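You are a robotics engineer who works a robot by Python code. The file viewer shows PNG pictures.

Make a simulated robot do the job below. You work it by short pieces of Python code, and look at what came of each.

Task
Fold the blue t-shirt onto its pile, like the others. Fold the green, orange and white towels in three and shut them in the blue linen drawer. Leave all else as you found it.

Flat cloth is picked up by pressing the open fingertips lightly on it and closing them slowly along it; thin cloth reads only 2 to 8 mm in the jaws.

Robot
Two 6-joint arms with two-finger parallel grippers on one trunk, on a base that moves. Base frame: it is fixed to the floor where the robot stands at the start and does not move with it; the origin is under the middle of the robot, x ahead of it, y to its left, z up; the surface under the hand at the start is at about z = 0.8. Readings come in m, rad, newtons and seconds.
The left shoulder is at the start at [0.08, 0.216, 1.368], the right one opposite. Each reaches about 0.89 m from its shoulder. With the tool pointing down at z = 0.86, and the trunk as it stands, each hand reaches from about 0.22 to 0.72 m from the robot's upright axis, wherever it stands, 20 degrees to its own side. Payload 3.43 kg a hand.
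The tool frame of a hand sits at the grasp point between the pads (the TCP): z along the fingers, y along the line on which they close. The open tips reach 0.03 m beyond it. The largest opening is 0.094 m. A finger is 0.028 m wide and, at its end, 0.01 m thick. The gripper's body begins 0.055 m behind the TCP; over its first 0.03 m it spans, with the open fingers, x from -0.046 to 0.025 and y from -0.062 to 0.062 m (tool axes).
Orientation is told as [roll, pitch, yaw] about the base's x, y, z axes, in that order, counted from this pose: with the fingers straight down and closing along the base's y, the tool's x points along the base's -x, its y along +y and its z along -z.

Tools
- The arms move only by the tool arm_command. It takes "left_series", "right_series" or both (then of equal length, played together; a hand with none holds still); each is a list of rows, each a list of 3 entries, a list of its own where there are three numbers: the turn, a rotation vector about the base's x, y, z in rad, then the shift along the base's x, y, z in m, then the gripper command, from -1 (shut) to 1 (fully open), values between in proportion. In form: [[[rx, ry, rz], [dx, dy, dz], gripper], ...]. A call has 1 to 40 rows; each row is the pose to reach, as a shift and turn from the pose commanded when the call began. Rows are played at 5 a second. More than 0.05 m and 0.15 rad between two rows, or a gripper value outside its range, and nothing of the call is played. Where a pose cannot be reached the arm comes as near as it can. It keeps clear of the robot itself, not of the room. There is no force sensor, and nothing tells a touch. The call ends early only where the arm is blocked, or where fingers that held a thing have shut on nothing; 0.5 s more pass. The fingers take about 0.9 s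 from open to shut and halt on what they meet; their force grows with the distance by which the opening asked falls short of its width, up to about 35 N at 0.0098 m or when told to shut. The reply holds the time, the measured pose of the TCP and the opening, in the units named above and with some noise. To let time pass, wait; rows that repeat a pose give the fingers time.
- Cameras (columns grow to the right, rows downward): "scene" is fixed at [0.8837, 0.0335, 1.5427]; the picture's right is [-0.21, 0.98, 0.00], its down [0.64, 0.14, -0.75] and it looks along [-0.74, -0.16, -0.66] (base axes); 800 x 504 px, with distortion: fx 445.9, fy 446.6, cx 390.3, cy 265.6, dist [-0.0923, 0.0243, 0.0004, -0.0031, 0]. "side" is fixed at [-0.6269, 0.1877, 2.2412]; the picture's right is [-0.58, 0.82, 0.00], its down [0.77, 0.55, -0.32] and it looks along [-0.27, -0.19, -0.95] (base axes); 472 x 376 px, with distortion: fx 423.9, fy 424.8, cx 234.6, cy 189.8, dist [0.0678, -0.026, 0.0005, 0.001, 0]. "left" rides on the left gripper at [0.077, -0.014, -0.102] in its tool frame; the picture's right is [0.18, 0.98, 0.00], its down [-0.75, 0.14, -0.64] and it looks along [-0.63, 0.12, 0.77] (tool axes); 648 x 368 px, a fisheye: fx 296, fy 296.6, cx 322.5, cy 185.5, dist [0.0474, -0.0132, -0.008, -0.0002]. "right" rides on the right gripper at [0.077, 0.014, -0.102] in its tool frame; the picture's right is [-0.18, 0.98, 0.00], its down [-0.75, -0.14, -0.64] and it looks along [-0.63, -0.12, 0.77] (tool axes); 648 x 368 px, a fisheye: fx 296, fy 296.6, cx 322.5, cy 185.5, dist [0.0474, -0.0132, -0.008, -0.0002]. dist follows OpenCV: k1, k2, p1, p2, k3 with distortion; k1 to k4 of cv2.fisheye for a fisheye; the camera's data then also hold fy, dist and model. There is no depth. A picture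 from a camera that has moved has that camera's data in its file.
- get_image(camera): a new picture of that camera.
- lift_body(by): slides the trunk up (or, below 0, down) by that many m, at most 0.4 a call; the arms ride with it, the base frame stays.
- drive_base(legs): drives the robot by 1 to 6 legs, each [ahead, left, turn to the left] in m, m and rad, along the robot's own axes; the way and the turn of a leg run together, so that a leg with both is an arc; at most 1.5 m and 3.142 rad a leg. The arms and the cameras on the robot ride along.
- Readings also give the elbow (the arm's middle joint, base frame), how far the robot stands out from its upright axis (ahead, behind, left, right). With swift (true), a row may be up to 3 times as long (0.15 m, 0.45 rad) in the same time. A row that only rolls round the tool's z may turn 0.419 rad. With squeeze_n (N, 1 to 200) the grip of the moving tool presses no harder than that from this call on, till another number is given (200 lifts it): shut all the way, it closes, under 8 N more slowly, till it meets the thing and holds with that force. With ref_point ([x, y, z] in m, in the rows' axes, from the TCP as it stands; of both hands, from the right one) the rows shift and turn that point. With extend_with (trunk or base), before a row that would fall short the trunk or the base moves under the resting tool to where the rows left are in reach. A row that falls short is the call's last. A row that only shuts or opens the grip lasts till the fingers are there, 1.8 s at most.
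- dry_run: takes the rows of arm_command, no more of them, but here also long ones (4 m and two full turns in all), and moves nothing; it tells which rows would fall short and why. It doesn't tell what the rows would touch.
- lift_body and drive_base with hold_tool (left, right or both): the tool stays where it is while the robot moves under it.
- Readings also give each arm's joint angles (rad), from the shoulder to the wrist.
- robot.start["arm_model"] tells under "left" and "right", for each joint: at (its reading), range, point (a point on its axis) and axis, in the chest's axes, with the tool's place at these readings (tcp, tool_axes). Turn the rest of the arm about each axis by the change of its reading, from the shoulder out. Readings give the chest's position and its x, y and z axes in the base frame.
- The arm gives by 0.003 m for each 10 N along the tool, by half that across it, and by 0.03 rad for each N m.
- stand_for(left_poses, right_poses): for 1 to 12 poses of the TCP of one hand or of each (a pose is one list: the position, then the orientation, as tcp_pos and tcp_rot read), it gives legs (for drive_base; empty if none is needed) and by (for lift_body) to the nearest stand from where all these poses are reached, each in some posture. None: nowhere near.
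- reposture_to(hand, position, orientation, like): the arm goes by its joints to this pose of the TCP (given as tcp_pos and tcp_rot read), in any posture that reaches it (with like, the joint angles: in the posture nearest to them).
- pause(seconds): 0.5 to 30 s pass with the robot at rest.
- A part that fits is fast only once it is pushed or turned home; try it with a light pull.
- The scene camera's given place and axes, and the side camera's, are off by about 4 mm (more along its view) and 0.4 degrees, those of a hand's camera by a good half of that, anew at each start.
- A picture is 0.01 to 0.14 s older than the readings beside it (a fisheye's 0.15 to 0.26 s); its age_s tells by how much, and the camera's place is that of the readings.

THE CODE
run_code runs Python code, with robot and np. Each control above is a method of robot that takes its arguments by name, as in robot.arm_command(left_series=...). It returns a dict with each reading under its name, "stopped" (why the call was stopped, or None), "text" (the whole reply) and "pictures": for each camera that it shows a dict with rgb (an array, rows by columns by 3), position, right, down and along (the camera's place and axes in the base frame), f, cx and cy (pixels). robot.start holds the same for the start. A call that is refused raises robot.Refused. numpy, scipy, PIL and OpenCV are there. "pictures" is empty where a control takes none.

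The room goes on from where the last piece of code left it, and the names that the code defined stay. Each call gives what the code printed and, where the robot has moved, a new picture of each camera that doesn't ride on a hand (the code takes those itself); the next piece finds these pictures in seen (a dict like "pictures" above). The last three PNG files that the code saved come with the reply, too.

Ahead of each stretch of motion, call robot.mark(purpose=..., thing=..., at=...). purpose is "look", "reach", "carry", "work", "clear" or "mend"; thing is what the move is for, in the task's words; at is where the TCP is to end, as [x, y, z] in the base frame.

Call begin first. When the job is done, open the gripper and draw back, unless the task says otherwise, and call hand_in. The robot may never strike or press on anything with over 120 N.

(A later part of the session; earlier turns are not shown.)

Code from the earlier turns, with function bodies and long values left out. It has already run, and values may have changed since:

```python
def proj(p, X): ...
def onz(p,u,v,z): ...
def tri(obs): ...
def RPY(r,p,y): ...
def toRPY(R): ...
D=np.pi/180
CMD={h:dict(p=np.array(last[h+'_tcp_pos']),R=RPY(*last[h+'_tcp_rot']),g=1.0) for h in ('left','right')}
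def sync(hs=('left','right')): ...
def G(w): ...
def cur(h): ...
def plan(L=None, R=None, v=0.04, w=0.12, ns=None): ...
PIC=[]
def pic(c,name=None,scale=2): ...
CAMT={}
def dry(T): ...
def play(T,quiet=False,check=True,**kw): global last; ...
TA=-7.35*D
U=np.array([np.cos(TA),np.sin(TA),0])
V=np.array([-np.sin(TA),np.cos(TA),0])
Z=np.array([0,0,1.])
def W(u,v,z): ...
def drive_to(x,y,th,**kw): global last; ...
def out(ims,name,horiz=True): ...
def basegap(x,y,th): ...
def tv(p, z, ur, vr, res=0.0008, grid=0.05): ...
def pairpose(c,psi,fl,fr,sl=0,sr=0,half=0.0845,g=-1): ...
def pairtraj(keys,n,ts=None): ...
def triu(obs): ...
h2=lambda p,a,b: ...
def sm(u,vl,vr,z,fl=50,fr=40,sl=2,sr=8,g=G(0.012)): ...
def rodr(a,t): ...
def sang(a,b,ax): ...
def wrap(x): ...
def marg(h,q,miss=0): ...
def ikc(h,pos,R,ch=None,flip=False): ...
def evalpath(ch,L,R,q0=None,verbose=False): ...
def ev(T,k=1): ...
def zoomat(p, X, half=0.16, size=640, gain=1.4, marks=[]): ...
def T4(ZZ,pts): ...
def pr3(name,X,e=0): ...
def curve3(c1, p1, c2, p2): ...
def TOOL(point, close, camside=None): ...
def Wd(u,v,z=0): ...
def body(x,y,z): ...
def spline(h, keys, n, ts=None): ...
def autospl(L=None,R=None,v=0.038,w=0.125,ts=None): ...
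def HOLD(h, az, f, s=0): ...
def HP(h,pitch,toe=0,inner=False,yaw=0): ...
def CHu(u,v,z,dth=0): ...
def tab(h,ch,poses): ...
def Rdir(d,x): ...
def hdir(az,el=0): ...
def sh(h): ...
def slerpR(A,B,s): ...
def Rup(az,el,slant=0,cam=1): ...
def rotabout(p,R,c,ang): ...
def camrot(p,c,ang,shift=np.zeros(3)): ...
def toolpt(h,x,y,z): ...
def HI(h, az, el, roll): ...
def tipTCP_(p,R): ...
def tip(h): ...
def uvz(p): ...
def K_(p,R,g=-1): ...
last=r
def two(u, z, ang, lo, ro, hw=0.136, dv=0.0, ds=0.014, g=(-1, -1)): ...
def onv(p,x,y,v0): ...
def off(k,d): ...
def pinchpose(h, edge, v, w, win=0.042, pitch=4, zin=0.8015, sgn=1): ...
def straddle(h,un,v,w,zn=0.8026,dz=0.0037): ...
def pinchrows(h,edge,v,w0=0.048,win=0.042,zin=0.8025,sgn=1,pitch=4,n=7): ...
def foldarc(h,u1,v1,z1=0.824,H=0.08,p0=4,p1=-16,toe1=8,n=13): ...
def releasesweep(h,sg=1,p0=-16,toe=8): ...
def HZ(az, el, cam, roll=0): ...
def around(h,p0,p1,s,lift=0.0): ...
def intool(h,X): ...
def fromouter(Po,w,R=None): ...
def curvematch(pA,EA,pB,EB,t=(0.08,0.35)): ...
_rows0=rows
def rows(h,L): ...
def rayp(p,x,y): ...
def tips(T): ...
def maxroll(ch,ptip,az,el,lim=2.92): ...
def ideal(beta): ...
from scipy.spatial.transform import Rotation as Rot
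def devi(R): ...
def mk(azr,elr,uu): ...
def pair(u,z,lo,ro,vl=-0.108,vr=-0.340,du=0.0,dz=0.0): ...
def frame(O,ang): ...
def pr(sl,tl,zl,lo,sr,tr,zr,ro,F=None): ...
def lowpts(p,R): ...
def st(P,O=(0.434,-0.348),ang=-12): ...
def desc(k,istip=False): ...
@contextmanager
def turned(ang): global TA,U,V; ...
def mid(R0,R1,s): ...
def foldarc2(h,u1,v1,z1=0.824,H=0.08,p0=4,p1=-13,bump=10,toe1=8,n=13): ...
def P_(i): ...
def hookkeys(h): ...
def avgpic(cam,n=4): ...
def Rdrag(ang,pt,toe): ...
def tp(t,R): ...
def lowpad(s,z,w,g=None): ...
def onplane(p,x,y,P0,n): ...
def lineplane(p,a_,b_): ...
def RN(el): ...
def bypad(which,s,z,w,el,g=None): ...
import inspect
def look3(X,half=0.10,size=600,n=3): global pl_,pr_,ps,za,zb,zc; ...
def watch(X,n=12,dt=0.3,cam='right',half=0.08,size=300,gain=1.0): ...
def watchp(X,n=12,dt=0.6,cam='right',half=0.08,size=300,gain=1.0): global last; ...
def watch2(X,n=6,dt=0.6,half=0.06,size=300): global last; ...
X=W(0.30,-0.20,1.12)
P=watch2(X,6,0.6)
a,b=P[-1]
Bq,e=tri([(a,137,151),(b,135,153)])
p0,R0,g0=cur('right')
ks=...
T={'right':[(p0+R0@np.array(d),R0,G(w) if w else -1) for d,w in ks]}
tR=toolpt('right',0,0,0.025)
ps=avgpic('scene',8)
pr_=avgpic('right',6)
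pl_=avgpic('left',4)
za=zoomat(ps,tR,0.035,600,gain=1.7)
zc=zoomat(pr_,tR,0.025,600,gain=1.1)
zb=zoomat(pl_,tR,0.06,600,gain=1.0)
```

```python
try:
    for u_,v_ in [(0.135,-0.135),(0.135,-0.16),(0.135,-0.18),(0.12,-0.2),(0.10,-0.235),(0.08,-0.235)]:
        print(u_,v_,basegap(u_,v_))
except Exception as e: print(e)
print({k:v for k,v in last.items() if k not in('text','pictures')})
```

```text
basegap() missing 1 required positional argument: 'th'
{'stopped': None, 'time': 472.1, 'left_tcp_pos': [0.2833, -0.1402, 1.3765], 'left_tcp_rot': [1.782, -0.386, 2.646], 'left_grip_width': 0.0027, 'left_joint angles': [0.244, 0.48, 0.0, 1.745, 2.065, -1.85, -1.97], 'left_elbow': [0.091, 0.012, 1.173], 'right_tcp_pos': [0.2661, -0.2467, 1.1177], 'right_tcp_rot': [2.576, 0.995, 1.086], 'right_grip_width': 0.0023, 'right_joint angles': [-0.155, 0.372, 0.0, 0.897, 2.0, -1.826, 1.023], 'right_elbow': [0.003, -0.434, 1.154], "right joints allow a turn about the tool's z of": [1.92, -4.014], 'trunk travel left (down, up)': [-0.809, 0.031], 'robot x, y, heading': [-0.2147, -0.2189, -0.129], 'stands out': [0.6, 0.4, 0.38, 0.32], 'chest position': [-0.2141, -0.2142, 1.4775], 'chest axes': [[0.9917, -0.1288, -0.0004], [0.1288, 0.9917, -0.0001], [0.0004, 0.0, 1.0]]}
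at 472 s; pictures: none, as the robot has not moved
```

```python
for u_,v_ in [(0.135,-0.135),(0.135,-0.16),(0.135,-0.18),(0.12,-0.2),(0.10,-0.235),(0.08,-0.235)]:
    p=W(u_,v_,0); print(u_,v_,basegap(p[0],p[1],TA))
vl,vr=-0.092,-0.36
for bu,bv in [(0.135,-0.15),(0.115,-0.175)]:
  ch=CHu(bu,bv,1.46)
  for h,vv,roll in (('left',vl,185),('right',vr,5)):
    print(h,bu,bv); L=[]
    for nm,u_,z_,az,el in [('hang',0.56,1.165,50,-8),('a',0.56,1.11,50,-10),('b',0.595,1.035,50,-15),('c',0.715,0.992,50,-18),('d',0.71,0.925,45,-25),('e',0.66,0.88,40,-33),('end',0.58,0.84,35,-42)]:
        R=HI(h,az,el,roll); L.append((nm,tp(W(u_,vv,z_),R),R))
    tab(h,ch,L)
```

```text
0.135 -0.135 {'leg': 0.042, 'cart': 0.249, 'cable': 0.115}
0.135 -0.16 {'leg': 0.034, 'cart': 0.274, 'cable': 0.115}
0.135 -0.18 {'leg': 0.029, 'cart': 0.294, 'cable': 0.115}
0.12 -0.2 {'leg': 0.042, 'cart': 0.314, 'cable': 0.13}
0.1 -0.235 {'leg': 0.062, 'cart': 0.349, 'cable': 0.15}
0.08 -0.235 {'leg': 0.082, 'cart': 0.349, 'cable': 0.17}
left 0.135 -0.15
  hang     [ 0.1  -0.41  0.    2.37  1.18 -1.09 -2.53] miss 0.000 marg 0.20 env 0.276 shelf | flip [-1.96  1.09  0.61] 0.20
  a        [ 0.1  -0.44  0.    2.23  1.23 -1.04 -2.68] miss 0.000 marg 0.32 env 0.266 table | flip [-1.92  1.04  0.46] 0.33
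  b        [ 0.07 -0.34  0.    1.99  1.2  -1.   -2.77] miss 0.000 marg 0.23 env 0.201 table | flip [-1.94  1.    0.37] 0.57
  c        [ 0.04  0.    0.    1.58  1.17 -0.95 -2.81] miss 0.000 marg 0.20 env 0.164 table | flip [-1.97  0.95  0.34] 0.89
  d        [-0.02 -0.01  0.    1.47  1.07 -0.8  -2.77] miss 0.000 marg 0.23 env 0.110 table | flip [-2.07  0.8   0.37] 0.79
  e        [-0.1  -0.13  0.    1.54  0.83 -0.68 -2.54] miss 0.000 marg 0.46 env 0.081 table | flip [-2.31  0.68  0.6 ] 0.56
  end      [-0.25 -0.3   0.    1.65  0.48 -0.6  -2.13] miss 0.000 marg 0.72 env 0.058 table | flip [-2.66  0.6   1.01] 0.20
right 0.135 -0.15
  hang     [ 0.72 -0.22  0.    2.22  1.45 -1.65  0.51] miss 0.000 marg 0.34 env 0.290 side | flip [-1.69  1.65 -2.63] 0.34
  a        [ 0.72 -0.25  0.    2.1   1.41 -1.64  0.36] miss 0.000 marg 0.37 env 0.245 side | flip [-1.73  1.64 -2.79] 0.22
  b        [ 0.62 -0.19  0.    1.87  1.3  -1.53  0.21] miss 0.000 marg 0.48 env 0.171 side | flip [-1.84  1.53 -2.93] 0.07
  c        [ 0.43  0.11  0.    1.46  1.25 -1.32  0.16] miss 0.000 marg 0.69 env 0.108 side | flip [-1.89  1.32 -2.98] 0.02
  d        [ 0.4   0.07  0.    1.37  1.15 -1.17  0.13] miss 0.000 marg 0.84 env 0.056 side | flip [-1.99  1.17 -3.01] -0.01
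  e        [ 0.39 -0.07  0.    1.48  1.   -1.08  0.22] miss 0.000 marg 0.93 env 0.046 side | flip [-2.14  1.08 -2.93] 0.08
  end      [ 0.4  -0.27  0.    1.63  0.84 -1.02  0.31] miss 0.000 marg 0.88 env 0.057 table | flip [-2.31  1.02 -2.83] 0.17
left 0.115 -0.175
  hang     [ 0.21 -0.34  0.    2.32  1.23 -1.19 -2.55] miss 0.000 marg 0.25 env 0.276 shelf | flip [-1.91  1.19  0.6 ] 0.25
  a        [ 0.2  -0.37  0.    2.19  1.25 -1.15 -2.69] miss 0.000 marg 0.31 env 0.266 table | flip [-1.89  1.15  0.45] 0.38
  b        [ 0.16 -0.27  0.    1.94  1.22 -1.09 -2.79] miss 0.000 marg 0.21 env 0.201 table | flip [-1.92  1.09  0.35] 0.62
  c        [ 0.1   0.07  0.    1.51  1.2  -1.01 -2.85] miss 0.000 marg 0.16 env 0.164 table | flip [-1.95  1.01  0.3 ] 0.92
  d        [ 0.05  0.05  0.    1.4   1.1  -0.86 -2.83] miss 0.000 marg 0.18 env 0.110 table | flip [-2.05  0.86  0.32] 0.82
  e        [-0.02 -0.08  0.    1.49  0.88 -0.75 -2.63] miss 0.000 marg 0.38 env 0.081 table | flip [-2.26  0.75  0.51] 0.60
  end      [-0.13 -0.26  0.    1.62  0.59 -0.67 -2.3 ] miss 0.000 marg 0.70 env 0.058 table | flip [-2.56  0.67  0.84] 0.31
right 0.115 -0.175
  hang     [ 0.6  -0.22  0.    2.22  1.4  -1.54  0.53] miss 0.000 marg 0.34 env 0.290 side | flip [-1.74  1.54 -2.61] 0.34
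  a        [ 0.6  -0.25  0.    2.1   1.37 -1.52  0.38] miss 0.000 marg 0.47 env 0.245 side | flip [-1.77  1.52 -2.76] 0.24
  b        [ 0.51 -0.18  0.    1.86  1.29 -1.42  0.25] miss 0.000 marg 0.58 env 0.171 side | flip [-1.85  1.42 -2.9 ] 0.11
  c        [ 0.36  0.13  0.    1.42  1.24 -1.24  0.18] miss 0.000 marg 0.76 env 0.108 side | flip [-1.9   1.24 -2.96] 0.04
  d        [ 0.32  0.1   0.    1.33  1.15 -1.09  0.16] miss 0.000 marg 0.92 env 0.056 side | flip [-1.99  1.09 -2.98] 0.02
  e        [ 0.3  -0.04  0.    1.45  0.99 -1.    0.27] miss 0.000 marg 1.01 env 0.046 side | flip [-2.15  1.   -2.87] 0.13
  end      [ 0.28 -0.24  0.    1.6   0.8  -0.93  0.41] miss 0.000 marg 0.91 env 0.057 table | flip [-2.34  0.93 -2.73] 0.27
at 472 s; pictures: none, as the robot has not moved
```

```python
A0,B0=tip('left'),tip('right'); RL0,RR0=cur('left')[1],cur('right')[1]
RL1=HI('left',52,-12,198); RR1=HI('right',42,-12,16)
A1=W(0.26,-0.124,1.185); B1=W(0.26,-0.388,1.185)
d0=B0-A0; d1=B1-A1; L0=np.linalg.norm(d0); L1=np.linalg.norm(d1)
ax=np.cross(d0,d1); an=np.arctan2(np.linalg.norm(ax),d0@d1); ax/=np.linalg.norm(ax)
n=22; T={'left':[],'right':[]}
for i in range(1,n+1):
    s=i/n; s=0.35*s+0.65*(3*s*s-2*s**3)
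    d=Rot.from_rotvec(ax*an*s).apply(d0/L0)*(L0+(L1-L0)*s-0.018*np.sin(np.pi*s))
    Bp=B0+(B1-B0)*s; Bp[2]=B0[2]+(B1[2]-B0[2])*s**1.5
    Ap=Bp-d
    T['left'].append(K_(Ap,mid(RL0,RL1,s))); T['right'].append(K_(Bp,mid(RR0,RR1,s)))
print(L0,L1,ev(T),dry(T))
for a,b in tips(T)[::3]: print(uvz(a),uvz(b))
```

```text
0.2652533552845541 0.264 22 rows err 0.000 marg 0.07 gap 0.217 env 0.228 table every row is in reach
[ 0.284 -0.125  1.382] [ 0.289 -0.187  1.126]
[ 0.282 -0.114  1.369] [ 0.286 -0.207  1.128]
[ 0.278 -0.101  1.345] [ 0.282 -0.237  1.134]
[ 0.274 -0.094  1.314] [ 0.276 -0.273  1.143]
[ 0.269 -0.095  1.277] [ 0.271 -0.31   1.154]
[ 0.265 -0.102  1.24 ] [ 0.266 -0.344  1.167]
[ 0.262 -0.113  1.206] [ 0.262 -0.371  1.178]
[ 0.26  -0.124  1.185] [ 0.26  -0.388  1.185]
at 472 s; pictures: scene, side
```

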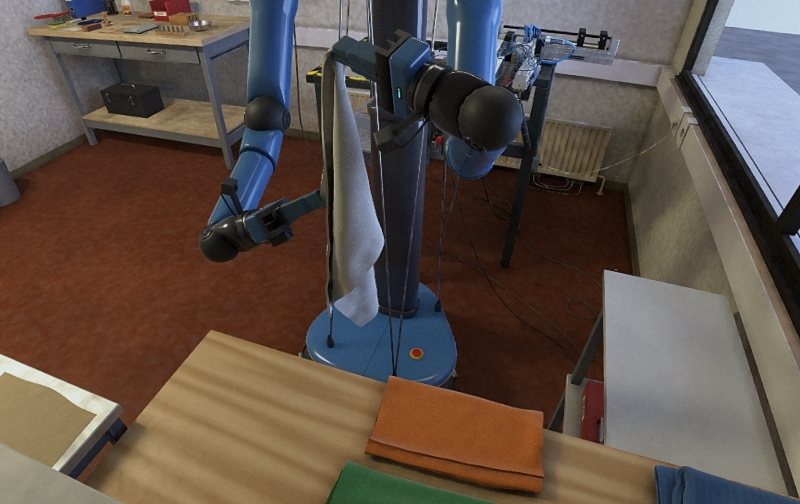

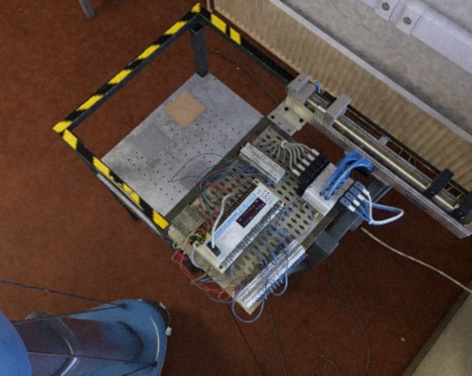

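```python
robot.mark(purpose='work',thing='spread the white towel between both hands',at=[float(x) for x in T['right'][-1][0]])
play(T)
pr_=pic('right'); pl_=pic('left')
out([np.hstack([pl_['rgb'],pr_['rgb']])],'a.png')
```

```text
t 477.3 stopped None base [-0.2147, -0.2189, -0.129] chest z 1.4775
  left [0.2265, -0.1306, 1.1919] [  71.5  -21.7 -130.9] w 0.0027 q [0.255, -0.346, 0.0, 2.445, 0.976, -1.243, -2.018] err [-0.5  0.4  0.7]
  right [0.1837, -0.434, 1.1918] [ 79.4  10.5 -45.1] w 0.0023 q [0.469, -0.229, 0.0, 2.276, 1.339, -1.52, 0.682] err [-0.4  0.8  0.6]
at 477 s; pictures: scene, side, a.png
```

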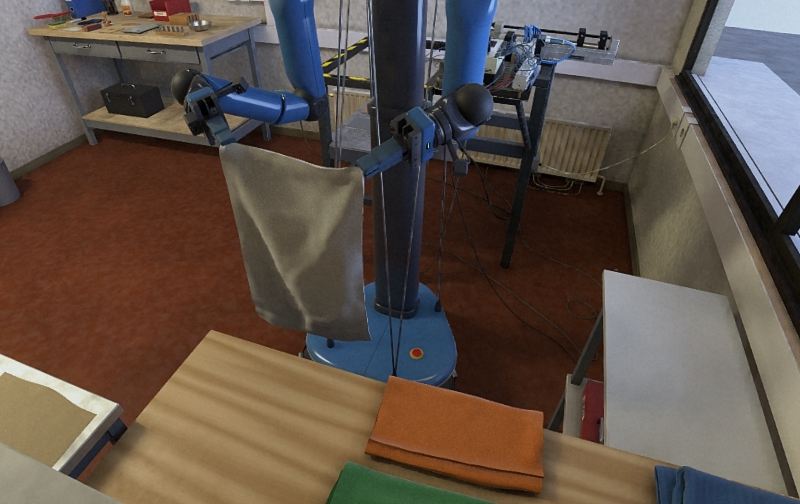

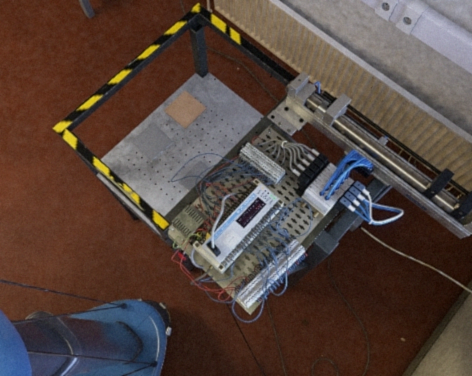

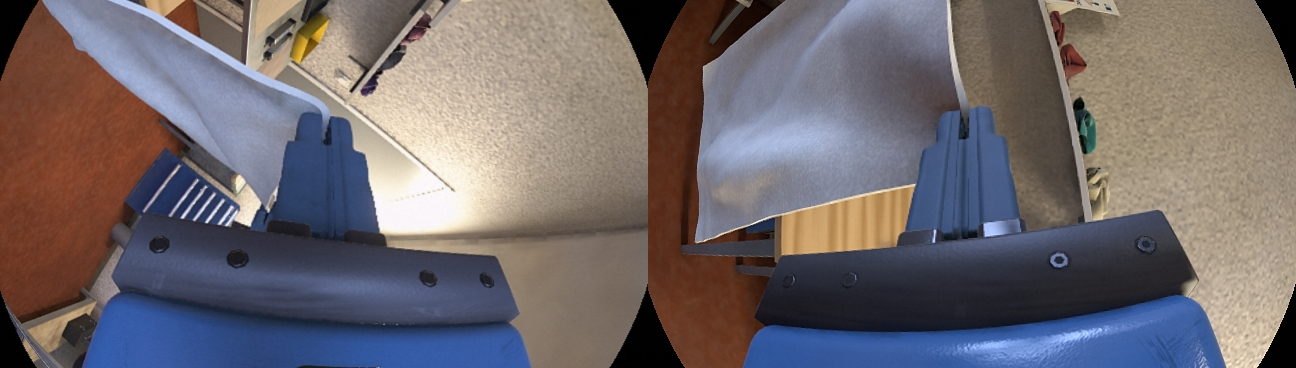

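```python
ps=avgpic('scene',3)
z1=zoomat(ps,(tip('left')+tip('right'))/2-Z*0.2,0.28,900,gain=1.5); z2=zoomat(ps,tip('left'),0.05,450,gain=1.6); z3=zoomat(ps,tip('right'),0.05,450,gain=1.6)
out([z1['show'],np.vstack([z2['show'],z3['show']])],'a.png')
print(W(0.105,-0.213,0), basegap(*W(0.105,-0.213,0)[:2],TA))
```

```text
[ 0.07688811 -0.22468248  0.        ] {'leg': 0.057, 'cart': 0.327, 'cable': 0.145}
at 480 s; pictures: a.png
```

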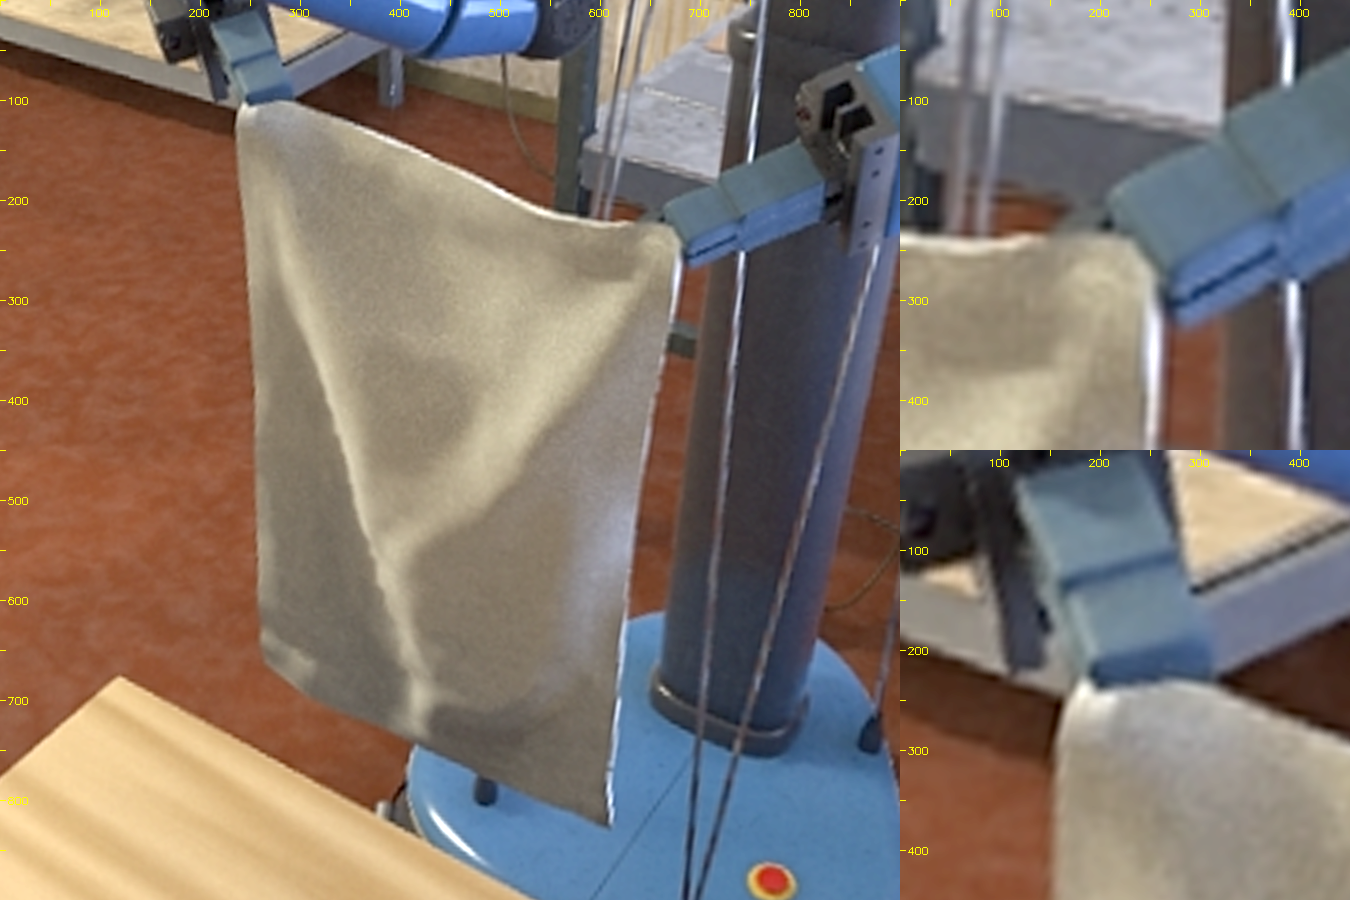

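```python
T=plan(L=[K_(W(0.26,-0.120,1.168),HI('left',52,-14,200))],R=[K_(W(0.26,-0.392,1.168),HI('right',44,-14,18))],ns=[4])
robot.mark(purpose='work',thing='spread the white towel between both hands',at=[float(x) for x in T['right'][-1][0]])
play(T)
ps=avgpic('scene',2)
z1=zoomat(ps,(tip('left')+tip('right'))/2-Z*0.2,0.28,800,gain=1.5)
out([z1['show']],'a.png')
```

```text
t 481.2 stopped None base [-0.2147, -0.2189, -0.129] chest z 1.4775
  left [0.2278, -0.1278, 1.1756] [  68.5  -22.7 -129.5] w 0.0027 q [0.258, -0.346, 0.0, 2.421, 0.951, -1.262, -2.007] err [ 0.1 -0.6  0.3]
  right [0.184, -0.4395, 1.1753] [ 77.7  12.8 -43.6] w 0.0023 q [0.487, -0.208, 0.0, 2.222, 1.34, -1.574, 0.682] err [-0.4 -0.1  0. ]
at 481 s; pictures: scene, side, a.png
```

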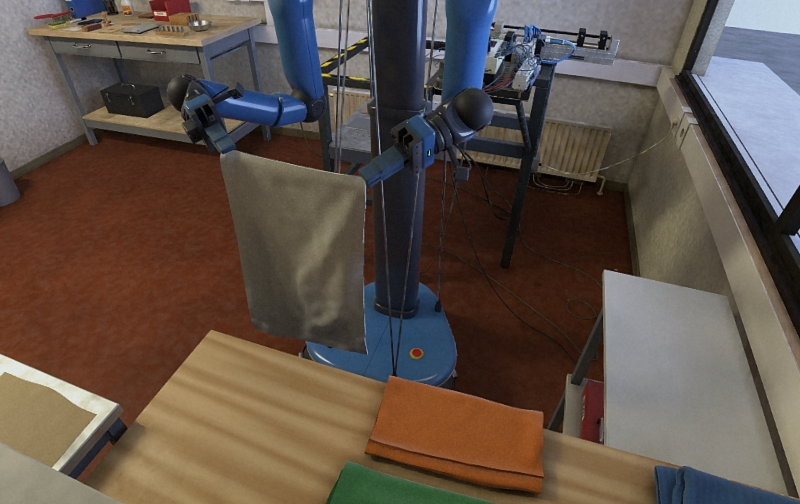

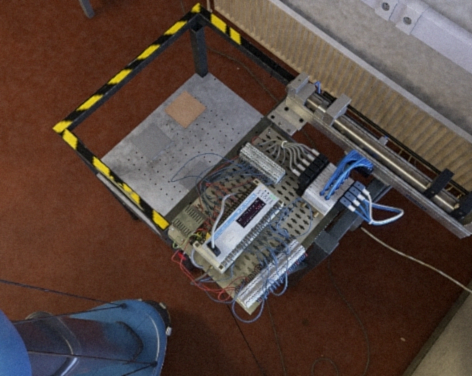

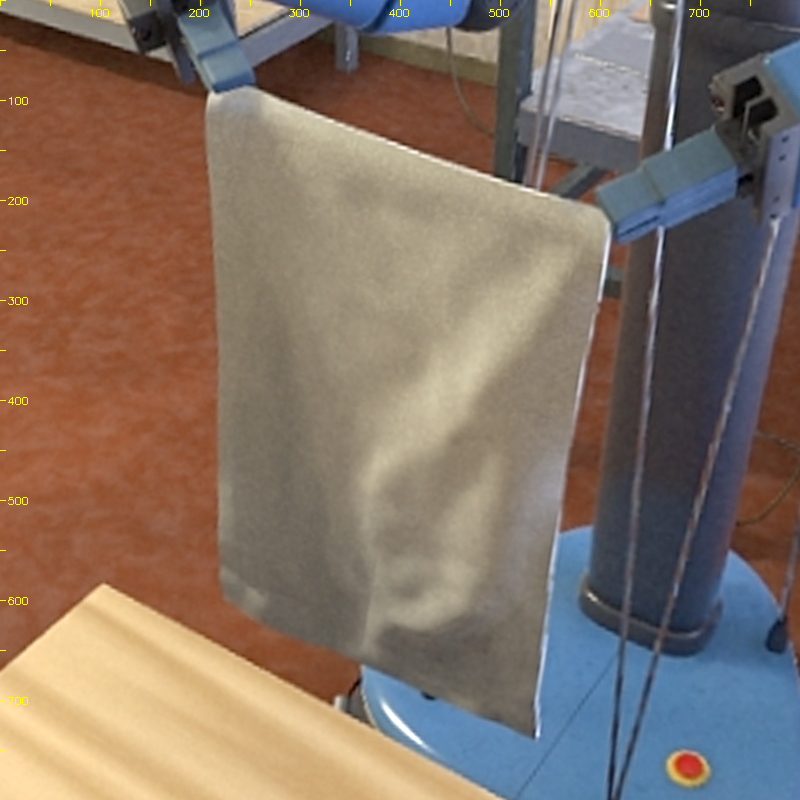

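```python
p=W(0.105,-0.213,0)
robot.mark(purpose='carry',thing='white towel to the table',at=[float(x) for x in CMD['right']['p']+W(0.29,0.031,0)])
drive_to(p[0],p[1],TA)
print(uvz(tip('left')),uvz(tip('right')))
ps=avgpic('scene',2)
z1=zoomat(ps,W(0.5,-0.22,0.95),0.28,800,gain=1.5)
out([z1['show']],'a.png')
pr_=pic('right'); pl_=pic('left')
out([np.hstack([pl_['rgb'],pr_['rgb']])],'b.png')
```

```text
t 484.1 stopped None base [0.0733, -0.2218, -0.133] chest z 1.4775
  left [0.5182, -0.1342, 1.175] [  68.5  -22.8 -129.5] w 0.0027 q [0.258, -0.346, 0.0, 2.421, 0.951, -1.262, -2.007] err [0. 0. 0.]
  right [0.4743, -0.4456, 1.175] [ 77.6  12.8 -43.7] w 0.0023 q [0.485, -0.208, 0.0, 2.222, 1.34, -1.574, 0.682] err [0. 0. 0.]
[ 0.541 -0.057  1.202] [ 0.53  -0.385  1.205]
at 485 s; pictures: scene, side, a.png, b.png
```

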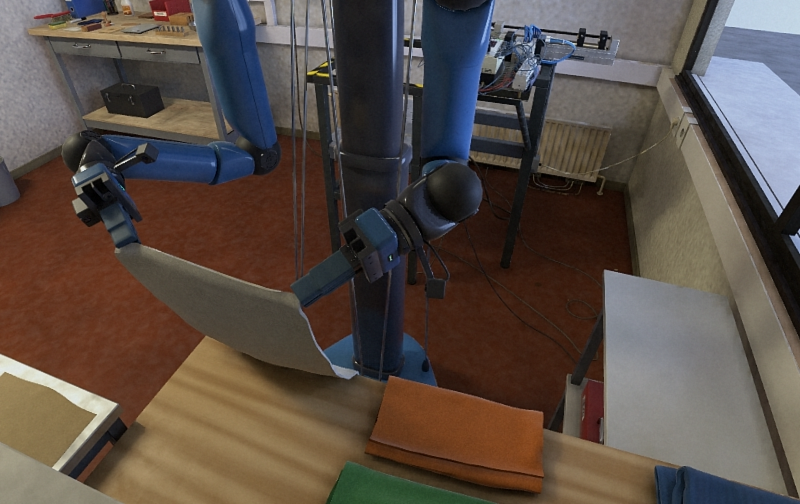

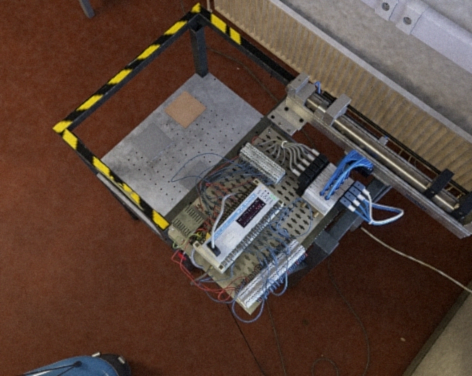

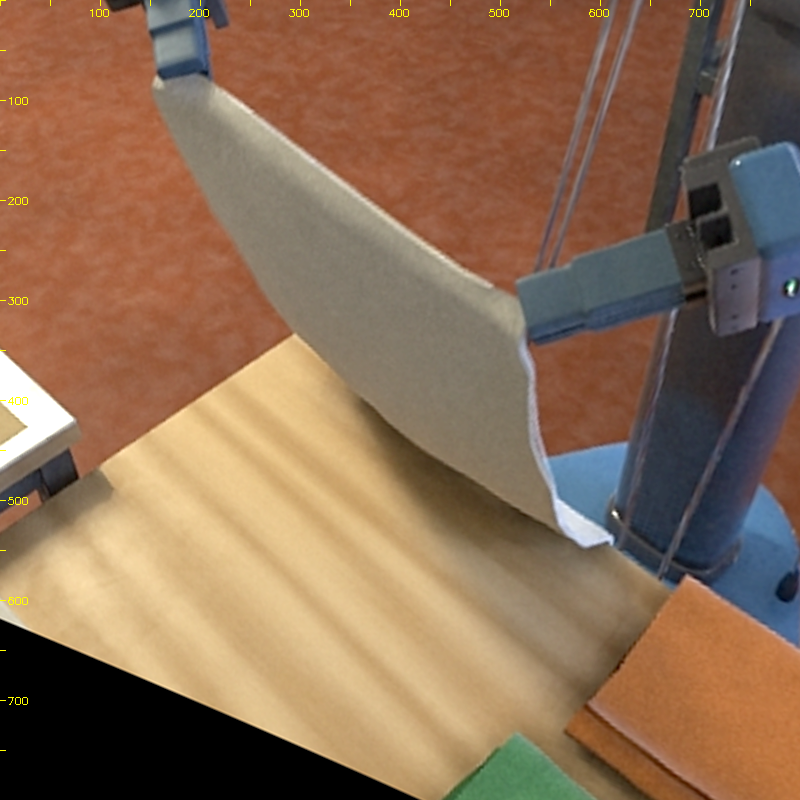

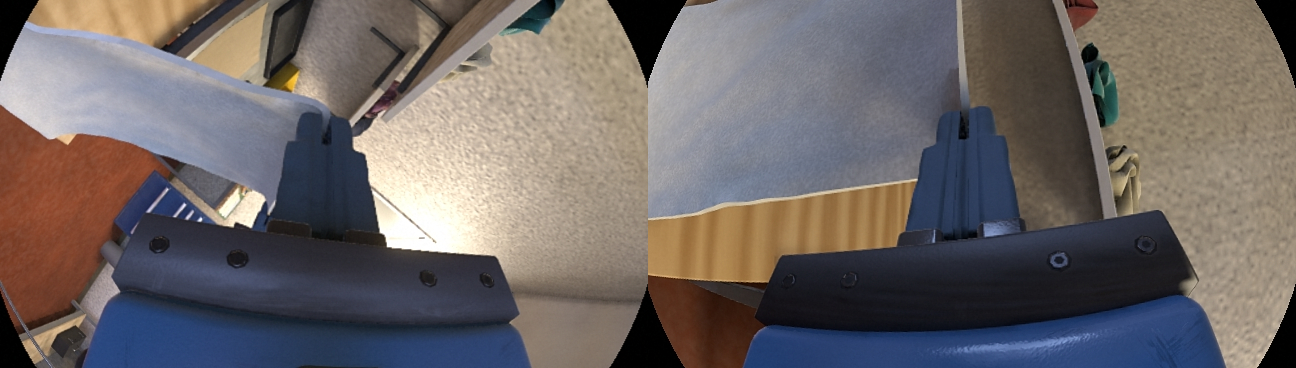

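```python
import types
g=globals(); used={}
def names(co):
    s=set(co.co_names)
    for c in co.co_consts:
        if isinstance(c,types.CodeType): s|=names(c)
    return s
for k,f in list(g.items()):
    if isinstance(f,types.FunctionType):
        for nme in names(f.__code__):
            if nme in g and not isinstance(g[nme],(types.FunctionType,types.ModuleType,type)): used.setdefault(nme,[]).append(k)
for k,v_ in used.items(): print(k,v_[:8])
```

```text
R0 ['RPY', 'toRPY', 'TILT', 'HOLD']
T ['fk', 'chest', 'ik', 'need', 'spheres', 'wristik', 'ikc', 'autospl']
AM ['fk', 'ik']
last ['chest', 'ik', 'sync', 'show', 'play', 'drive_to', 'lift', 'fn']
x ['ik', 'minimize', 'bestlean']
IDX ['ik', 'margin', 'marg']
CMD ['sync', 'show', 'cur', 'play']
D ['show', 'OR', 'POR', 'ppath', 'bestlean', 'pairtraj', 'sm', 'HOLD']
robot ['dry', 'play', 'pic', 'drive_to', 'lift', 'fn', 'watch', 'watchp']
PIC ['pic', 'P_']
CAMT ['vcam']
P0 ['vcam']
ch ['pr', 'mk', 'pair']
V ['uv', 'W', 'envgap', 'tv', 'Wd', 'HP', 'onv', 'desc']
U ['uv', 'W', 'onu', 'envgap', 'tv', 'zoomat', 'Wd', 'HP']
Z ['W', 'arc', 'tv', 'zoomat', 'Wd', 'HP', 'f', 'Rup']
RG ['margin', 'marg']
Y90 ['OR', 'POR']
ub ['minimize']
KM ['ikc']
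TA ['CHu', 'Rup', 'HI', 'HZ']
vc ['two']
nn ['fromouter']
g8 ['hookkeys']
ou ['hookkeys']
U0 ['hookkeys']
V0 ['hookkeys']
ov ['hookkeys']
ad ['lowpad', 'RN', 'bypad']
ng ['lowpad']
Rg ['lowpad']
Cw ['lowpad', 'bypad']
az ['RN']
pr_ ['look3']
zc ['look3']
za ['look3']
zb ['look3']
pl_ ['look3']
ps ['look3']
at 485 s; pictures: none, as the robot has not moved
```

```python
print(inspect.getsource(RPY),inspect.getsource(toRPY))
R0=np.diag([-1.,1.,-1.])
_RD=np.diag([-1.,1.,-1.])
def RPY(r,p,y): return Rot.from_euler('xyz',[r,p,y]).as_matrix()@_RD
sync()
print(uvz(tip('left')),uvz(tip('right')))
print(Rot.from_matrix(cur('left')[1]@HI('left',52,-14,200).T).as_rotvec()/D,Rot.from_matrix(cur('right')[1]@HI('right',44,-14,18).T).as_rotvec()/D)
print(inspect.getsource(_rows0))
print(uvz(onz(z1,612,543,0.803)),uvz(onz(z1,590,547,0.803)),uvz(onz(z1,560,528,0.803)),uvz(onz(z1,400,428,0.803)),uvz(onz(z1,688,578,0.815)),uvz(onz(z1,295,335,0.8)))
```

```text
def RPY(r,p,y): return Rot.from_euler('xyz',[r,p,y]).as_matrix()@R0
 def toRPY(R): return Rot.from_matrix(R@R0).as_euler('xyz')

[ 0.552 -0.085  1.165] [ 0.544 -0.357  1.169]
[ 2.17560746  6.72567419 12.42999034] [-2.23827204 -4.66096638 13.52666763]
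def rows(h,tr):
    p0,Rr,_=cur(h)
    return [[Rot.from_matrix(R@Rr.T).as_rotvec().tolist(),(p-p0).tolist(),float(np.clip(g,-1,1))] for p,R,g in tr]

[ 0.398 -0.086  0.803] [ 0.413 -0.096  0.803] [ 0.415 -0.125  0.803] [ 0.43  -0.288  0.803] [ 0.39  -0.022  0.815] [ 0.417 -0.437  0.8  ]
at 485 s; pictures: none, as the robot has not moved
```

```python
for h,Rw in (('left',HI('left',52,-14,200)),('right',HI('right',44,-14,18))):
    print(h,np.round(toRPY(Rw)/D,1),np.round(np.array(last[h+'_tcp_rot'])/D,1))
    print(' z axis read',np.round(cur(h)[1][:,2],3),'want',np.round(Rw[:,2],3))
    print(' ikc want',np.round(ikc(h,cur(h)[0],Rw)[0],2),'ikc read',np.round(ikc(h,cur(h)[0],cur(h)[1])[0],2),'q',last[h+'_joint angles'])
print(np.round(toRPY(HI('right',102,16,80))/D,1),np.round(toRPY(HI('left',118,16,192))/D,1),np.round(toRPY(HI('left',82,-11,180))/D,1),np.round(toRPY(HI('right',75,22,90))/D,1))
print(TA/D,U,V,Z,D)
print(pr_['position'],pr_['along'],cur('right')[1]@np.array([-0.63,-0.12,0.77]))
```

```text
left [  75.1  -19.4 -144.3] [  68.5  -22.8 -129.5]
 z axis read [ 0.628 -0.701 -0.337] want [ 0.495 -0.835 -0.242]
 ikc want [ 0.36 -0.27  0.    2.3   1.21 -1.41 -2.27] ikc read [ 0.26 -0.35  0.    2.42  0.95 -1.26 -2.01] q [0.258, -0.346, 0.0, 2.421, 0.951, -1.262, -2.007]
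right [ 75.3  17.4 -57.8] [ 77.6  12.8 -43.7]
 z axis read [ 0.641  0.739 -0.21 ] want [ 0.778  0.579 -0.242]
 ikc want [ 0.44 -0.32  0.    2.34  1.19 -1.36  0.84] ikc read [ 0.49 -0.21  0.    2.22  1.34 -1.57  0.68] q [0.485, -0.208, 0.0, 2.222, 1.34, -1.574, 0.682]
[148.8  71.2  62. ] [106.3 -11.5 141.3] [  79.     0.  -179.4] [180.   68.   67.6]
-7.349999999999999 [ 0.99178318 -0.12793015  0.        ] [0.12793015 0.99178318 0.        ] [0. 0. 1.] 0.017453292519943295
[ 0.3565 -0.4704  1.2265] [ 0.9003  0.1419 -0.4115] [ 0.9007067   0.14346456 -0.41514498]
at 485 s; pictures: none, as the robot has not moved
```

```python
for h,Rw in (('left',HI('left',52,-14,200)),('right',HI('right',44,-14,18))):
    E=cur(h)[1].T@Rw; print(h,np.round(Rot.from_matrix(E).as_rotvec()/D,2))
print(len(PIC))
CT={'left':(np.array([0.077,-0.014,-0.102]),np.array([[0.18,0.98,0],[-0.75,0.14,-0.64],[-0.63,0.12,0.77]])),'right':(np.array([0.077,0.014,-0.102]),np.array([[-0.18,0.98,0],[-0.75,-0.14,-0.64],[-0.63,-0.12,0.77]]))}
print(CAMT if 'CAMT' in globals() else None); print(PIC[-1].keys())
```

```text
left [ -1.24 -12.08   7.55]
right [ -1.43 -12.17   7.71]
462
{'left': {'position': array([ 0.0763, -0.0137, -0.1023]), 'right': array([ 1.856e-01,  9.826e-01, -8.000e-04]), 'down': array([-0.7534,  0.1417, -0.6421]), 'along': array([-0.6308,  0.1197,  0.7667])}, 'right': {'position': array([ 0.07719745,  0.01340268, -0.10132799]), 'right': array([-1.82105236e-01,  9.83302905e-01, -4.69191082e-04]), 'down': array([-0.75428389, -0.14001733, -0.64147403]), 'along': array([-0.63086654, -0.1164345 ,  0.76713193])}}
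dict_keys(['position', 'right', 'down', 'along', 'f', 'cx', 'cy', 'fy', 'dist', 'model', 'age_s', 'rgb', 'id'])
at 485 s; pictures: none, as the robot has not moved
```

```python
def toolof(p):
    Cw_=np.c_[p['right'],p['down'],p['along']]; res=[]
    for h in ('left','right'):
        c=CAMT[h]; Ct=np.c_[c['right'],c['down'],c['along']]; Rr=Cw_@np.linalg.inv(Ct); Rr=Rot.from_matrix(Rr).as_matrix()
        res.append((h,np.asarray(p['position'])-Rr@c['position'],Rr))
    return res
prev=None; lines=[]
for i,p in enumerate(PIC):
    if p.get('model')!='fisheye': continue
    key=tuple(np.round(p['position'],2))
    if prev and key in prev[-3:]: continue
    prev=(prev or [])+[key]
    s='%d'%i
    for h,t,Rr in toolof(p):
        zt=Rr[:,2]; xt=Rr[:,0]
        s+=' | %s %s z(u%+.0f v%+.0f) xaz %.0f'%(h[0],uvz(t+0.03*zt),np.degrees(np.arcsin(zt@U)),np.degrees(np.arcsin(zt@V)),np.degrees(np.arctan2(xt@V,xt@U)))
    if (toolof(p)[0][2][2,2]<-0.8): lines.append(s)
print('\n'.join(lines[-95:]))
```

```text
0 | l [0.437 0.246 0.922] z(u+9 v-4) xaz -150 | r [0.437 0.248 0.923] z(u+9 v-4) xaz -129
1 | l [ 0.604 -0.248  0.95 ] z(u+10 v-5) xaz -168 | r [ 0.604 -0.246  0.951] z(u+10 v-5) xaz -147
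2 | l [0.54  0.343 1.097] z(u+36 v+4) xaz -83 | r [0.538 0.343 1.097] z(u+36 v+4) xaz -65
4 | l [0.442 0.097 0.845] z(u-0 v-0) xaz -82 | r [0.44  0.097 0.846] z(u-0 v-0) xaz -61
5 | l [ 0.576 -0.377  0.843] z(u+0 v+0) xaz -104 | r [ 0.575 -0.376  0.844] z(u+0 v+0) xaz -83
6 | l [0.442 0.097 0.802] z(u+0 v-0) xaz -83 | r [0.44  0.098 0.803] z(u+0 v-0) xaz -61
7 | l [ 0.58  -0.379  0.801] z(u+1 v+0) xaz -104 | r [ 0.579 -0.378  0.803] z(u+1 v+0) xaz -83
8 | l [0.461 0.099 0.803] z(u+0 v-0) xaz -83 | r [0.459 0.1   0.804] z(u+0 v-0) xaz -61
9 | l [ 0.596 -0.377  0.802] z(u+0 v-0) xaz -104 | r [ 0.595 -0.376  0.803] z(u+0 v-0) xaz -83
10 | l [0.327 0.083 0.816] z(u+0 v-0) xaz -83 | r [0.326 0.083 0.817] z(u+0 v-0) xaz -61
11 | l [ 0.462 -0.394  0.814] z(u+0 v-0) xaz -104 | r [ 0.461 -0.393  0.815] z(u+0 v-0) xaz -83
13 | l [0.591 0.116 0.818] z(u+0 v+0) xaz -83 | r [0.589 0.117 0.819] z(u+0 v+0) xaz -62
14 | l [ 0.581 -0.379  0.815] z(u+1 v+0) xaz -104 | r [ 0.579 -0.378  0.816] z(u+1 v+0) xaz -83
16 | l [0.703 0.131 0.933] z(u+25 v+3) xaz -83 | r [0.7   0.131 0.933] z(u+25 v+3) xaz -63
17 | l [ 0.694 -0.364  0.932] z(u+22 v+3) xaz -103 | r [ 0.692 -0.363  0.932] z(u+22 v+3) xaz -83
19 | l [ 0.621 -0.37   0.901] z(u+15 v+2) xaz -103 | r [ 0.619 -0.369  0.901] z(u+15 v+2) xaz -83
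21 | l [0.897 0.156 0.826] z(u+0 v+0) xaz -83 | r [0.895 0.156 0.827] z(u+0 v+0) xaz -61
22 | l [ 0.895 -0.335  0.825] z(u+0 v+0) xaz -104 | r [ 0.893 -0.334  0.826] z(u+0 v+0) xaz -83
23 | l [0.877 0.154 0.803] z(u+0 v+0) xaz -83 | r [0.875 0.154 0.804] z(u+0 v+0) xaz -61
24 | l [ 0.878 -0.339  0.802] z(u+0 v-0) xaz -104 | r [ 0.876 -0.338  0.803] z(u+0 v-0) xaz -83
25 | l [ 0.854 -0.339  0.802] z(u+0 v+0) xaz -104 | r [ 0.852 -0.338  0.803] z(u+0 v+0) xaz -83
27 | l [0.617 0.12  0.828] z(u+14 v+2) xaz -83 | r [0.615 0.121 0.829] z(u+14 v+2) xaz -62
28 | l [ 0.764 -0.35   0.816] z(u+3 v+1) xaz -104 | r [ 0.763 -0.349  0.817] z(u+3 v+1) xaz -82
29 | l [0.587 0.117 1.003] z(u+22 v+3) xaz -83 | r [0.585 0.117 1.004] z(u+22 v+3) xaz -63
30 | l [ 0.712 -0.357  0.982] z(u+10 v+1) xaz -103 | r [ 0.71  -0.356  0.983] z(u+10 v+1) xaz -82
32 | l [0.344 0.427 1.004] z(u+14 v+17) xaz -40 | r [0.342 0.426 1.005] z(u+14 v+17) xaz -20
33 | l [0.754 0.162 0.983] z(u+6 v+8) xaz -61 | r [0.752 0.162 0.983] z(u+6 v+8) xaz -40
35 | l [0.685 0.257 0.861] z(u+3 v-28) xaz -107 | r [0.683 0.258 0.862] z(u+3 v-28) xaz -83
37 | l [0.668 0.24  0.81 ] z(u+3 v-28) xaz -107 | r [0.666 0.241 0.811] z(u+3 v-28) xaz -83
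50 | l [0.521 0.034 0.969] z(u+12 v+6) xaz -82 | r [0.519 0.035 0.97 ] z(u+11 v+6) xaz -61
51 | l [ 0.71  -0.023  0.964] z(u+11 v+24) xaz -99 | r [ 0.708 -0.023  0.965] z(u+11 v+24) xaz -76
53 | l [0.717 0.142 0.849] z(u-1 v-24) xaz -81 | r [0.715 0.143 0.85 ] z(u-1 v-24) xaz -58
54 | l [0.504 0.128 0.846] z(u+3 v+16) xaz -103 | r [0.502 0.129 0.847] z(u+3 v+16) xaz -81
55 | l [0.72  0.14  0.812] z(u-0 v-24) xaz -81 | r [0.718 0.141 0.813] z(u-0 v-24) xaz -58
56 | l [0.501 0.124 0.807] z(u+4 v+16) xaz -103 | r [0.499 0.125 0.809] z(u+4 v+16) xaz -81
57 | l [0.696 0.138 0.814] z(u-0 v-24) xaz -81 | r [0.694 0.138 0.815] z(u-0 v-24) xaz -58
58 | l [0.522 0.127 0.81 ] z(u+4 v+15) xaz -103 | r [0.52  0.127 0.811] z(u+4 v+15) xaz -81
59 | l [0.695 0.138 0.865] z(u-0 v-24) xaz -81 | r [0.693 0.138 0.866] z(u-0 v-24) xaz -58
60 | l [0.524 0.127 0.86 ] z(u+3 v+15) xaz -103 | r [0.522 0.128 0.862] z(u+3 v+15) xaz -81
78 | l [0.344 0.622 1.014] z(u+28 v+1) xaz 2 | r [0.343 0.62  1.015] z(u+28 v+1) xaz 25
81 | l [0.284 0.476 0.793] z(u+5 v+7) xaz -127 | r [0.283 0.478 0.794] z(u+5 v+7) xaz -105
83 | l [0.288 0.484 0.734] z(u+5 v+7) xaz -127 | r [0.287 0.486 0.735] z(u+5 v+7) xaz -105
133 | l [0.525 0.262 0.914] z(u+11 v-21) xaz -127 | r [0.524 0.264 0.914] z(u+11 v-21) xaz -107
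134 | l [ 0.523 -0.047  0.912] z(u+11 v+21) xaz 107 | r [ 0.525 -0.047  0.913] z(u+11 v+21) xaz 128
136 | l [0.435 0.24  0.819] z(u+4 v-0) xaz -90 | r [0.433 0.24  0.82 ] z(u+4 v+0) xaz -69
137 | l [ 0.438 -0.023  0.818] z(u+4 v+0) xaz 69 | r [ 0.439 -0.024  0.819] z(u+4 v-0) xaz 90
139 | l [0.589 0.23  0.837] z(u+4 v+0) xaz -90 | r [0.587 0.23  0.838] z(u+4 v+0) xaz -69
140 | l [ 0.606 -0.012  0.836] z(u+4 v+0) xaz 69 | r [ 0.607 -0.013  0.837] z(u+4 v+0) xaz 90
142 | l [0.456 0.239 0.805] z(u+4 v-0) xaz -90 | r [0.454 0.239 0.806] z(u+4 v-0) xaz -69
143 | l [ 0.458 -0.023  0.803] z(u+4 v+0) xaz 69 | r [ 0.46  -0.024  0.804] z(u+4 v+0) xaz 90
145 | l [0.66  0.246 0.825] z(u-15 v-8) xaz -88 | r [0.659 0.247 0.826] z(u-15 v-8) xaz -68
146 | l [ 0.675 -0.014  0.824] z(u-16 v+8) xaz 68 | r [ 0.676 -0.016  0.824] z(u-16 v+8) xaz 88
148 | l [0.721 0.246 0.899] z(u+6 v-8) xaz -91 | r [0.719 0.247 0.899] z(u+6 v-8) xaz -70
149 | l [ 0.735 -0.014  0.896] z(u+6 v+8) xaz 70 | r [ 0.737 -0.015  0.897] z(u+6 v+8) xaz 91
159 | l [0.066 0.638 0.796] z(u+15 v+16) xaz -42 | r [0.064 0.637 0.797] z(u+15 v+16) xaz -22
161 | l [0.064 0.65  0.769] z(u+18 v+25) xaz -36 | r [0.062 0.649 0.769] z(u+18 v+25) xaz -18
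173 | l [ 0.646 -0.148  1.387] z(u+27 v-18) xaz 42 | r [ 0.646 -0.15   1.389] z(u+27 v-18) xaz 60
179 | l [ 0.645 -0.15   1.389] z(u+30 v-14) xaz 173 | r [ 0.646 -0.148  1.39 ] z(u+30 v-14) xaz -164
225 | l [ 0.514 -0.081  0.945] z(u+4 v-1) xaz -102 | r [ 0.512 -0.08   0.946] z(u+4 v-1) xaz -81
226 | l [ 0.454 -0.339  0.944] z(u+4 v-1) xaz 57 | r [ 0.456 -0.341  0.945] z(u+4 v-1) xaz 78
227 | l [ 0.514 -0.082  0.835] z(u+4 v-1) xaz -102 | r [ 0.512 -0.081  0.836] z(u+4 v-1) xaz -81
228 | l [ 0.455 -0.339  0.834] z(u+4 v-1) xaz 57 | r [ 0.456 -0.341  0.835] z(u+4 v-1) xaz 78
229 | l [ 0.528 -0.087  0.804] z(u+4 v-1) xaz -102 | r [ 0.526 -0.086  0.805] z(u+4 v-1) xaz -81
230 | l [ 0.471 -0.342  0.804] z(u+4 v-1) xaz 57 | r [ 0.472 -0.343  0.805] z(u+4 v-1) xaz 78
232 | l [ 0.725 -0.127  0.824] z(u-14 v-5) xaz -100 | r [ 0.724 -0.126  0.825] z(u-14 v-5) xaz -80
233 | l [ 0.687 -0.385  0.822] z(u-11 v+10) xaz 56 | r [ 0.688 -0.386  0.823] z(u-11 v+10) xaz 76
235 | l [ 0.785 -0.14   0.898] z(u+7 v-9) xaz -103 | r [ 0.783 -0.139  0.899] z(u+7 v-9) xaz -82
236 | l [ 0.746 -0.397  0.897] z(u+10 v+6) xaz 58 | r [ 0.746 -0.399  0.899] z(u+10 v+6) xaz 79
241 | l [ 0.534 -0.122  0.806] z(u+7 v-8) xaz -91 | r [ 0.532 -0.121  0.806] z(u+7 v-8) xaz -70
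242 | l [ 0.532 -0.352  0.804] z(u+7 v+8) xaz 70 | r [ 0.533 -0.354  0.805] z(u+7 v+8) xaz 91
254 | l [ 0.584 -0.122  0.855] z(u+7 v-8) xaz -91 | r [ 0.582 -0.122  0.856] z(u+7 v-8) xaz -70
255 | l [ 0.582 -0.353  0.853] z(u+6 v+8) xaz 70 | r [ 0.583 -0.354  0.854] z(u+6 v+8) xaz 91
258 | l [ 0.476 -0.121  0.811] z(u-1 v-8) xaz 171 | r [ 0.477 -0.119  0.812] z(u-1 v-8) xaz -168
261 | l [ 0.444 -0.019  0.825] z(u+5 v-8) xaz 179 | r [ 0.445 -0.017  0.826] z(u+5 v-8) xaz -160
264 | l [0.434 0.26  0.867] z(u+12 v+2) xaz 179 | r [0.435 0.262 0.869] z(u+12 v+2) xaz -159
287 | l [-0.091  0.525  0.723] z(u+1 v+10) xaz 172 | r [-0.09   0.527  0.725] z(u+1 v+10) xaz -167
293 | l [-0.09   0.526  0.853] z(u+1 v+10) xaz 172 | r [-0.09   0.528  0.854] z(u+1 v+10) xaz -167
at 485 s; pictures: none, as the robot has not moved
```

```python
def hi_of(h,R):
    d=R[:,2]; sg=-1 if h=='left' else 1
    az=sg*np.degrees(np.arctan2(d@V,d@U)); el=np.degrees(np.arcsin(d[2]))
    Ra=HI(h,az,el,0); Rb=HI(h,az,el,90); return np.round([az,el,np.degrees(np.arctan2(R[:,0]@Rb[:,0],R[:,0]@Ra[:,0]))%360],1)
print(hi_of('left',cur('left')[1]),hi_of('right',cur('right')[1]))
vl,vr=-0.0865,-0.3575
ks=[(0.555,1.115,0.2),(0.565,1.07,0.4),(0.597,1.035,0.6),(0.655,1.008,0.8),(0.715,0.992,1)]
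RLa,RRa=cur('left')[1],cur('right')[1]; RLb,RRb=HI('left',46,-20,196),HI('right',50,-20,14)
KL=[K_(W(u_+0.004*(1-s),vl+0.0015*(1-s),z_),mid(RLa,RLb,s)) for u_,z_,s in ks]
KR=[K_(W(u_-0.004*(1-s),vr,z_),mid(RRa,RRb,s)) for u_,z_,s in ks]
T=autospl(L=KL,R=KR,v=0.02,w=0.08)
print(ev(T),dry(T)); print([round(float(np.linalg.norm(a-b)),4) for a,b in tips(T)])
```

```text
[ 40.8 -19.7 204.3] [ 56.4 -12.1  13.1]
14 rows err 0.000 marg 0.20 gap 0.263 env 0.113 side every row is in reach
[0.272, 0.2722, 0.2723, 0.2722, 0.272, 0.2718, 0.2717, 0.2716, 0.2715, 0.2714, 0.2713, 0.2712, 0.2711, 0.271]
at 485 s; pictures: scene, side
```

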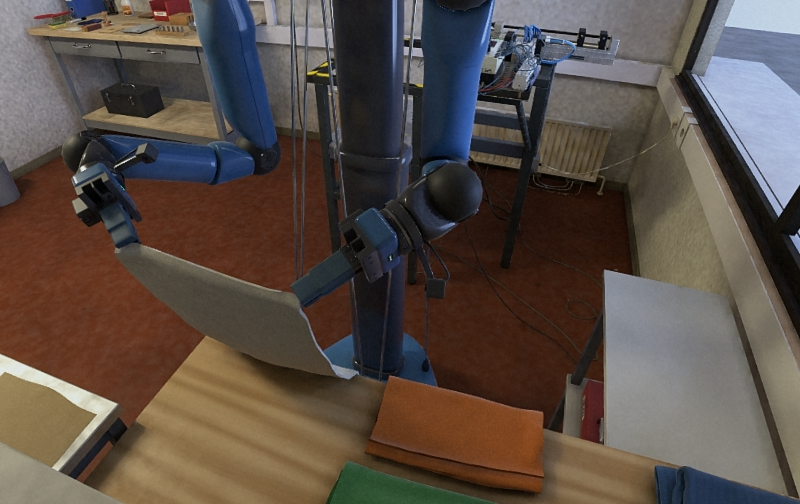

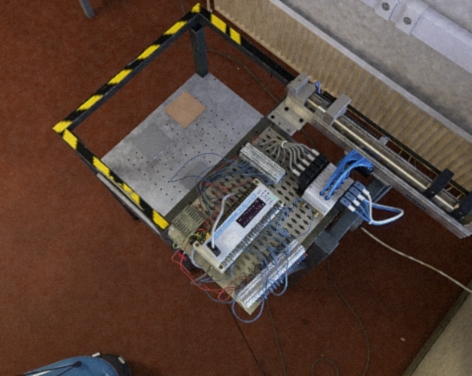

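```python
robot.mark(purpose='work',thing='lay the white towel on the table',at=[float(x) for x in T['right'][-1][0]])
play(T)
ps=avgpic('scene',3); pr_=avgpic('right',2); pl_=avgpic('left',2)
out([np.hstack([pl_['rgb'],pr_['rgb']])],'b.png')
t1=tv(ps,0.803,(0.35,0.80),(-0.46,0.02),0.0006); print(type(t1))
out([t1 if isinstance(t1,np.ndarray) else np.array(t1)],'a.png')
```

```text
t 489.3 stopped None base [0.073, -0.2219, -0.133] chest z 1.4775
  left [0.6799, -0.1553, 1.003] [  69.2  -15.  -137.6] w 0.0027 q [0.173, 0.082, 0.0, 1.461, 1.171, -1.0, -2.662] err [-1.3 -0.7  0.7]
  right [0.6415, -0.4657, 1.0022] [ 69.5  13.  -52.3] w 0.0023 q [0.253, 0.141, 0.0, 1.384, 1.208, -1.138, 0.356] err [-1.2 -0.6 -0.1]
<class 'numpy.ndarray'>
at 489 s; pictures: scene, side, b.png, a.png
```

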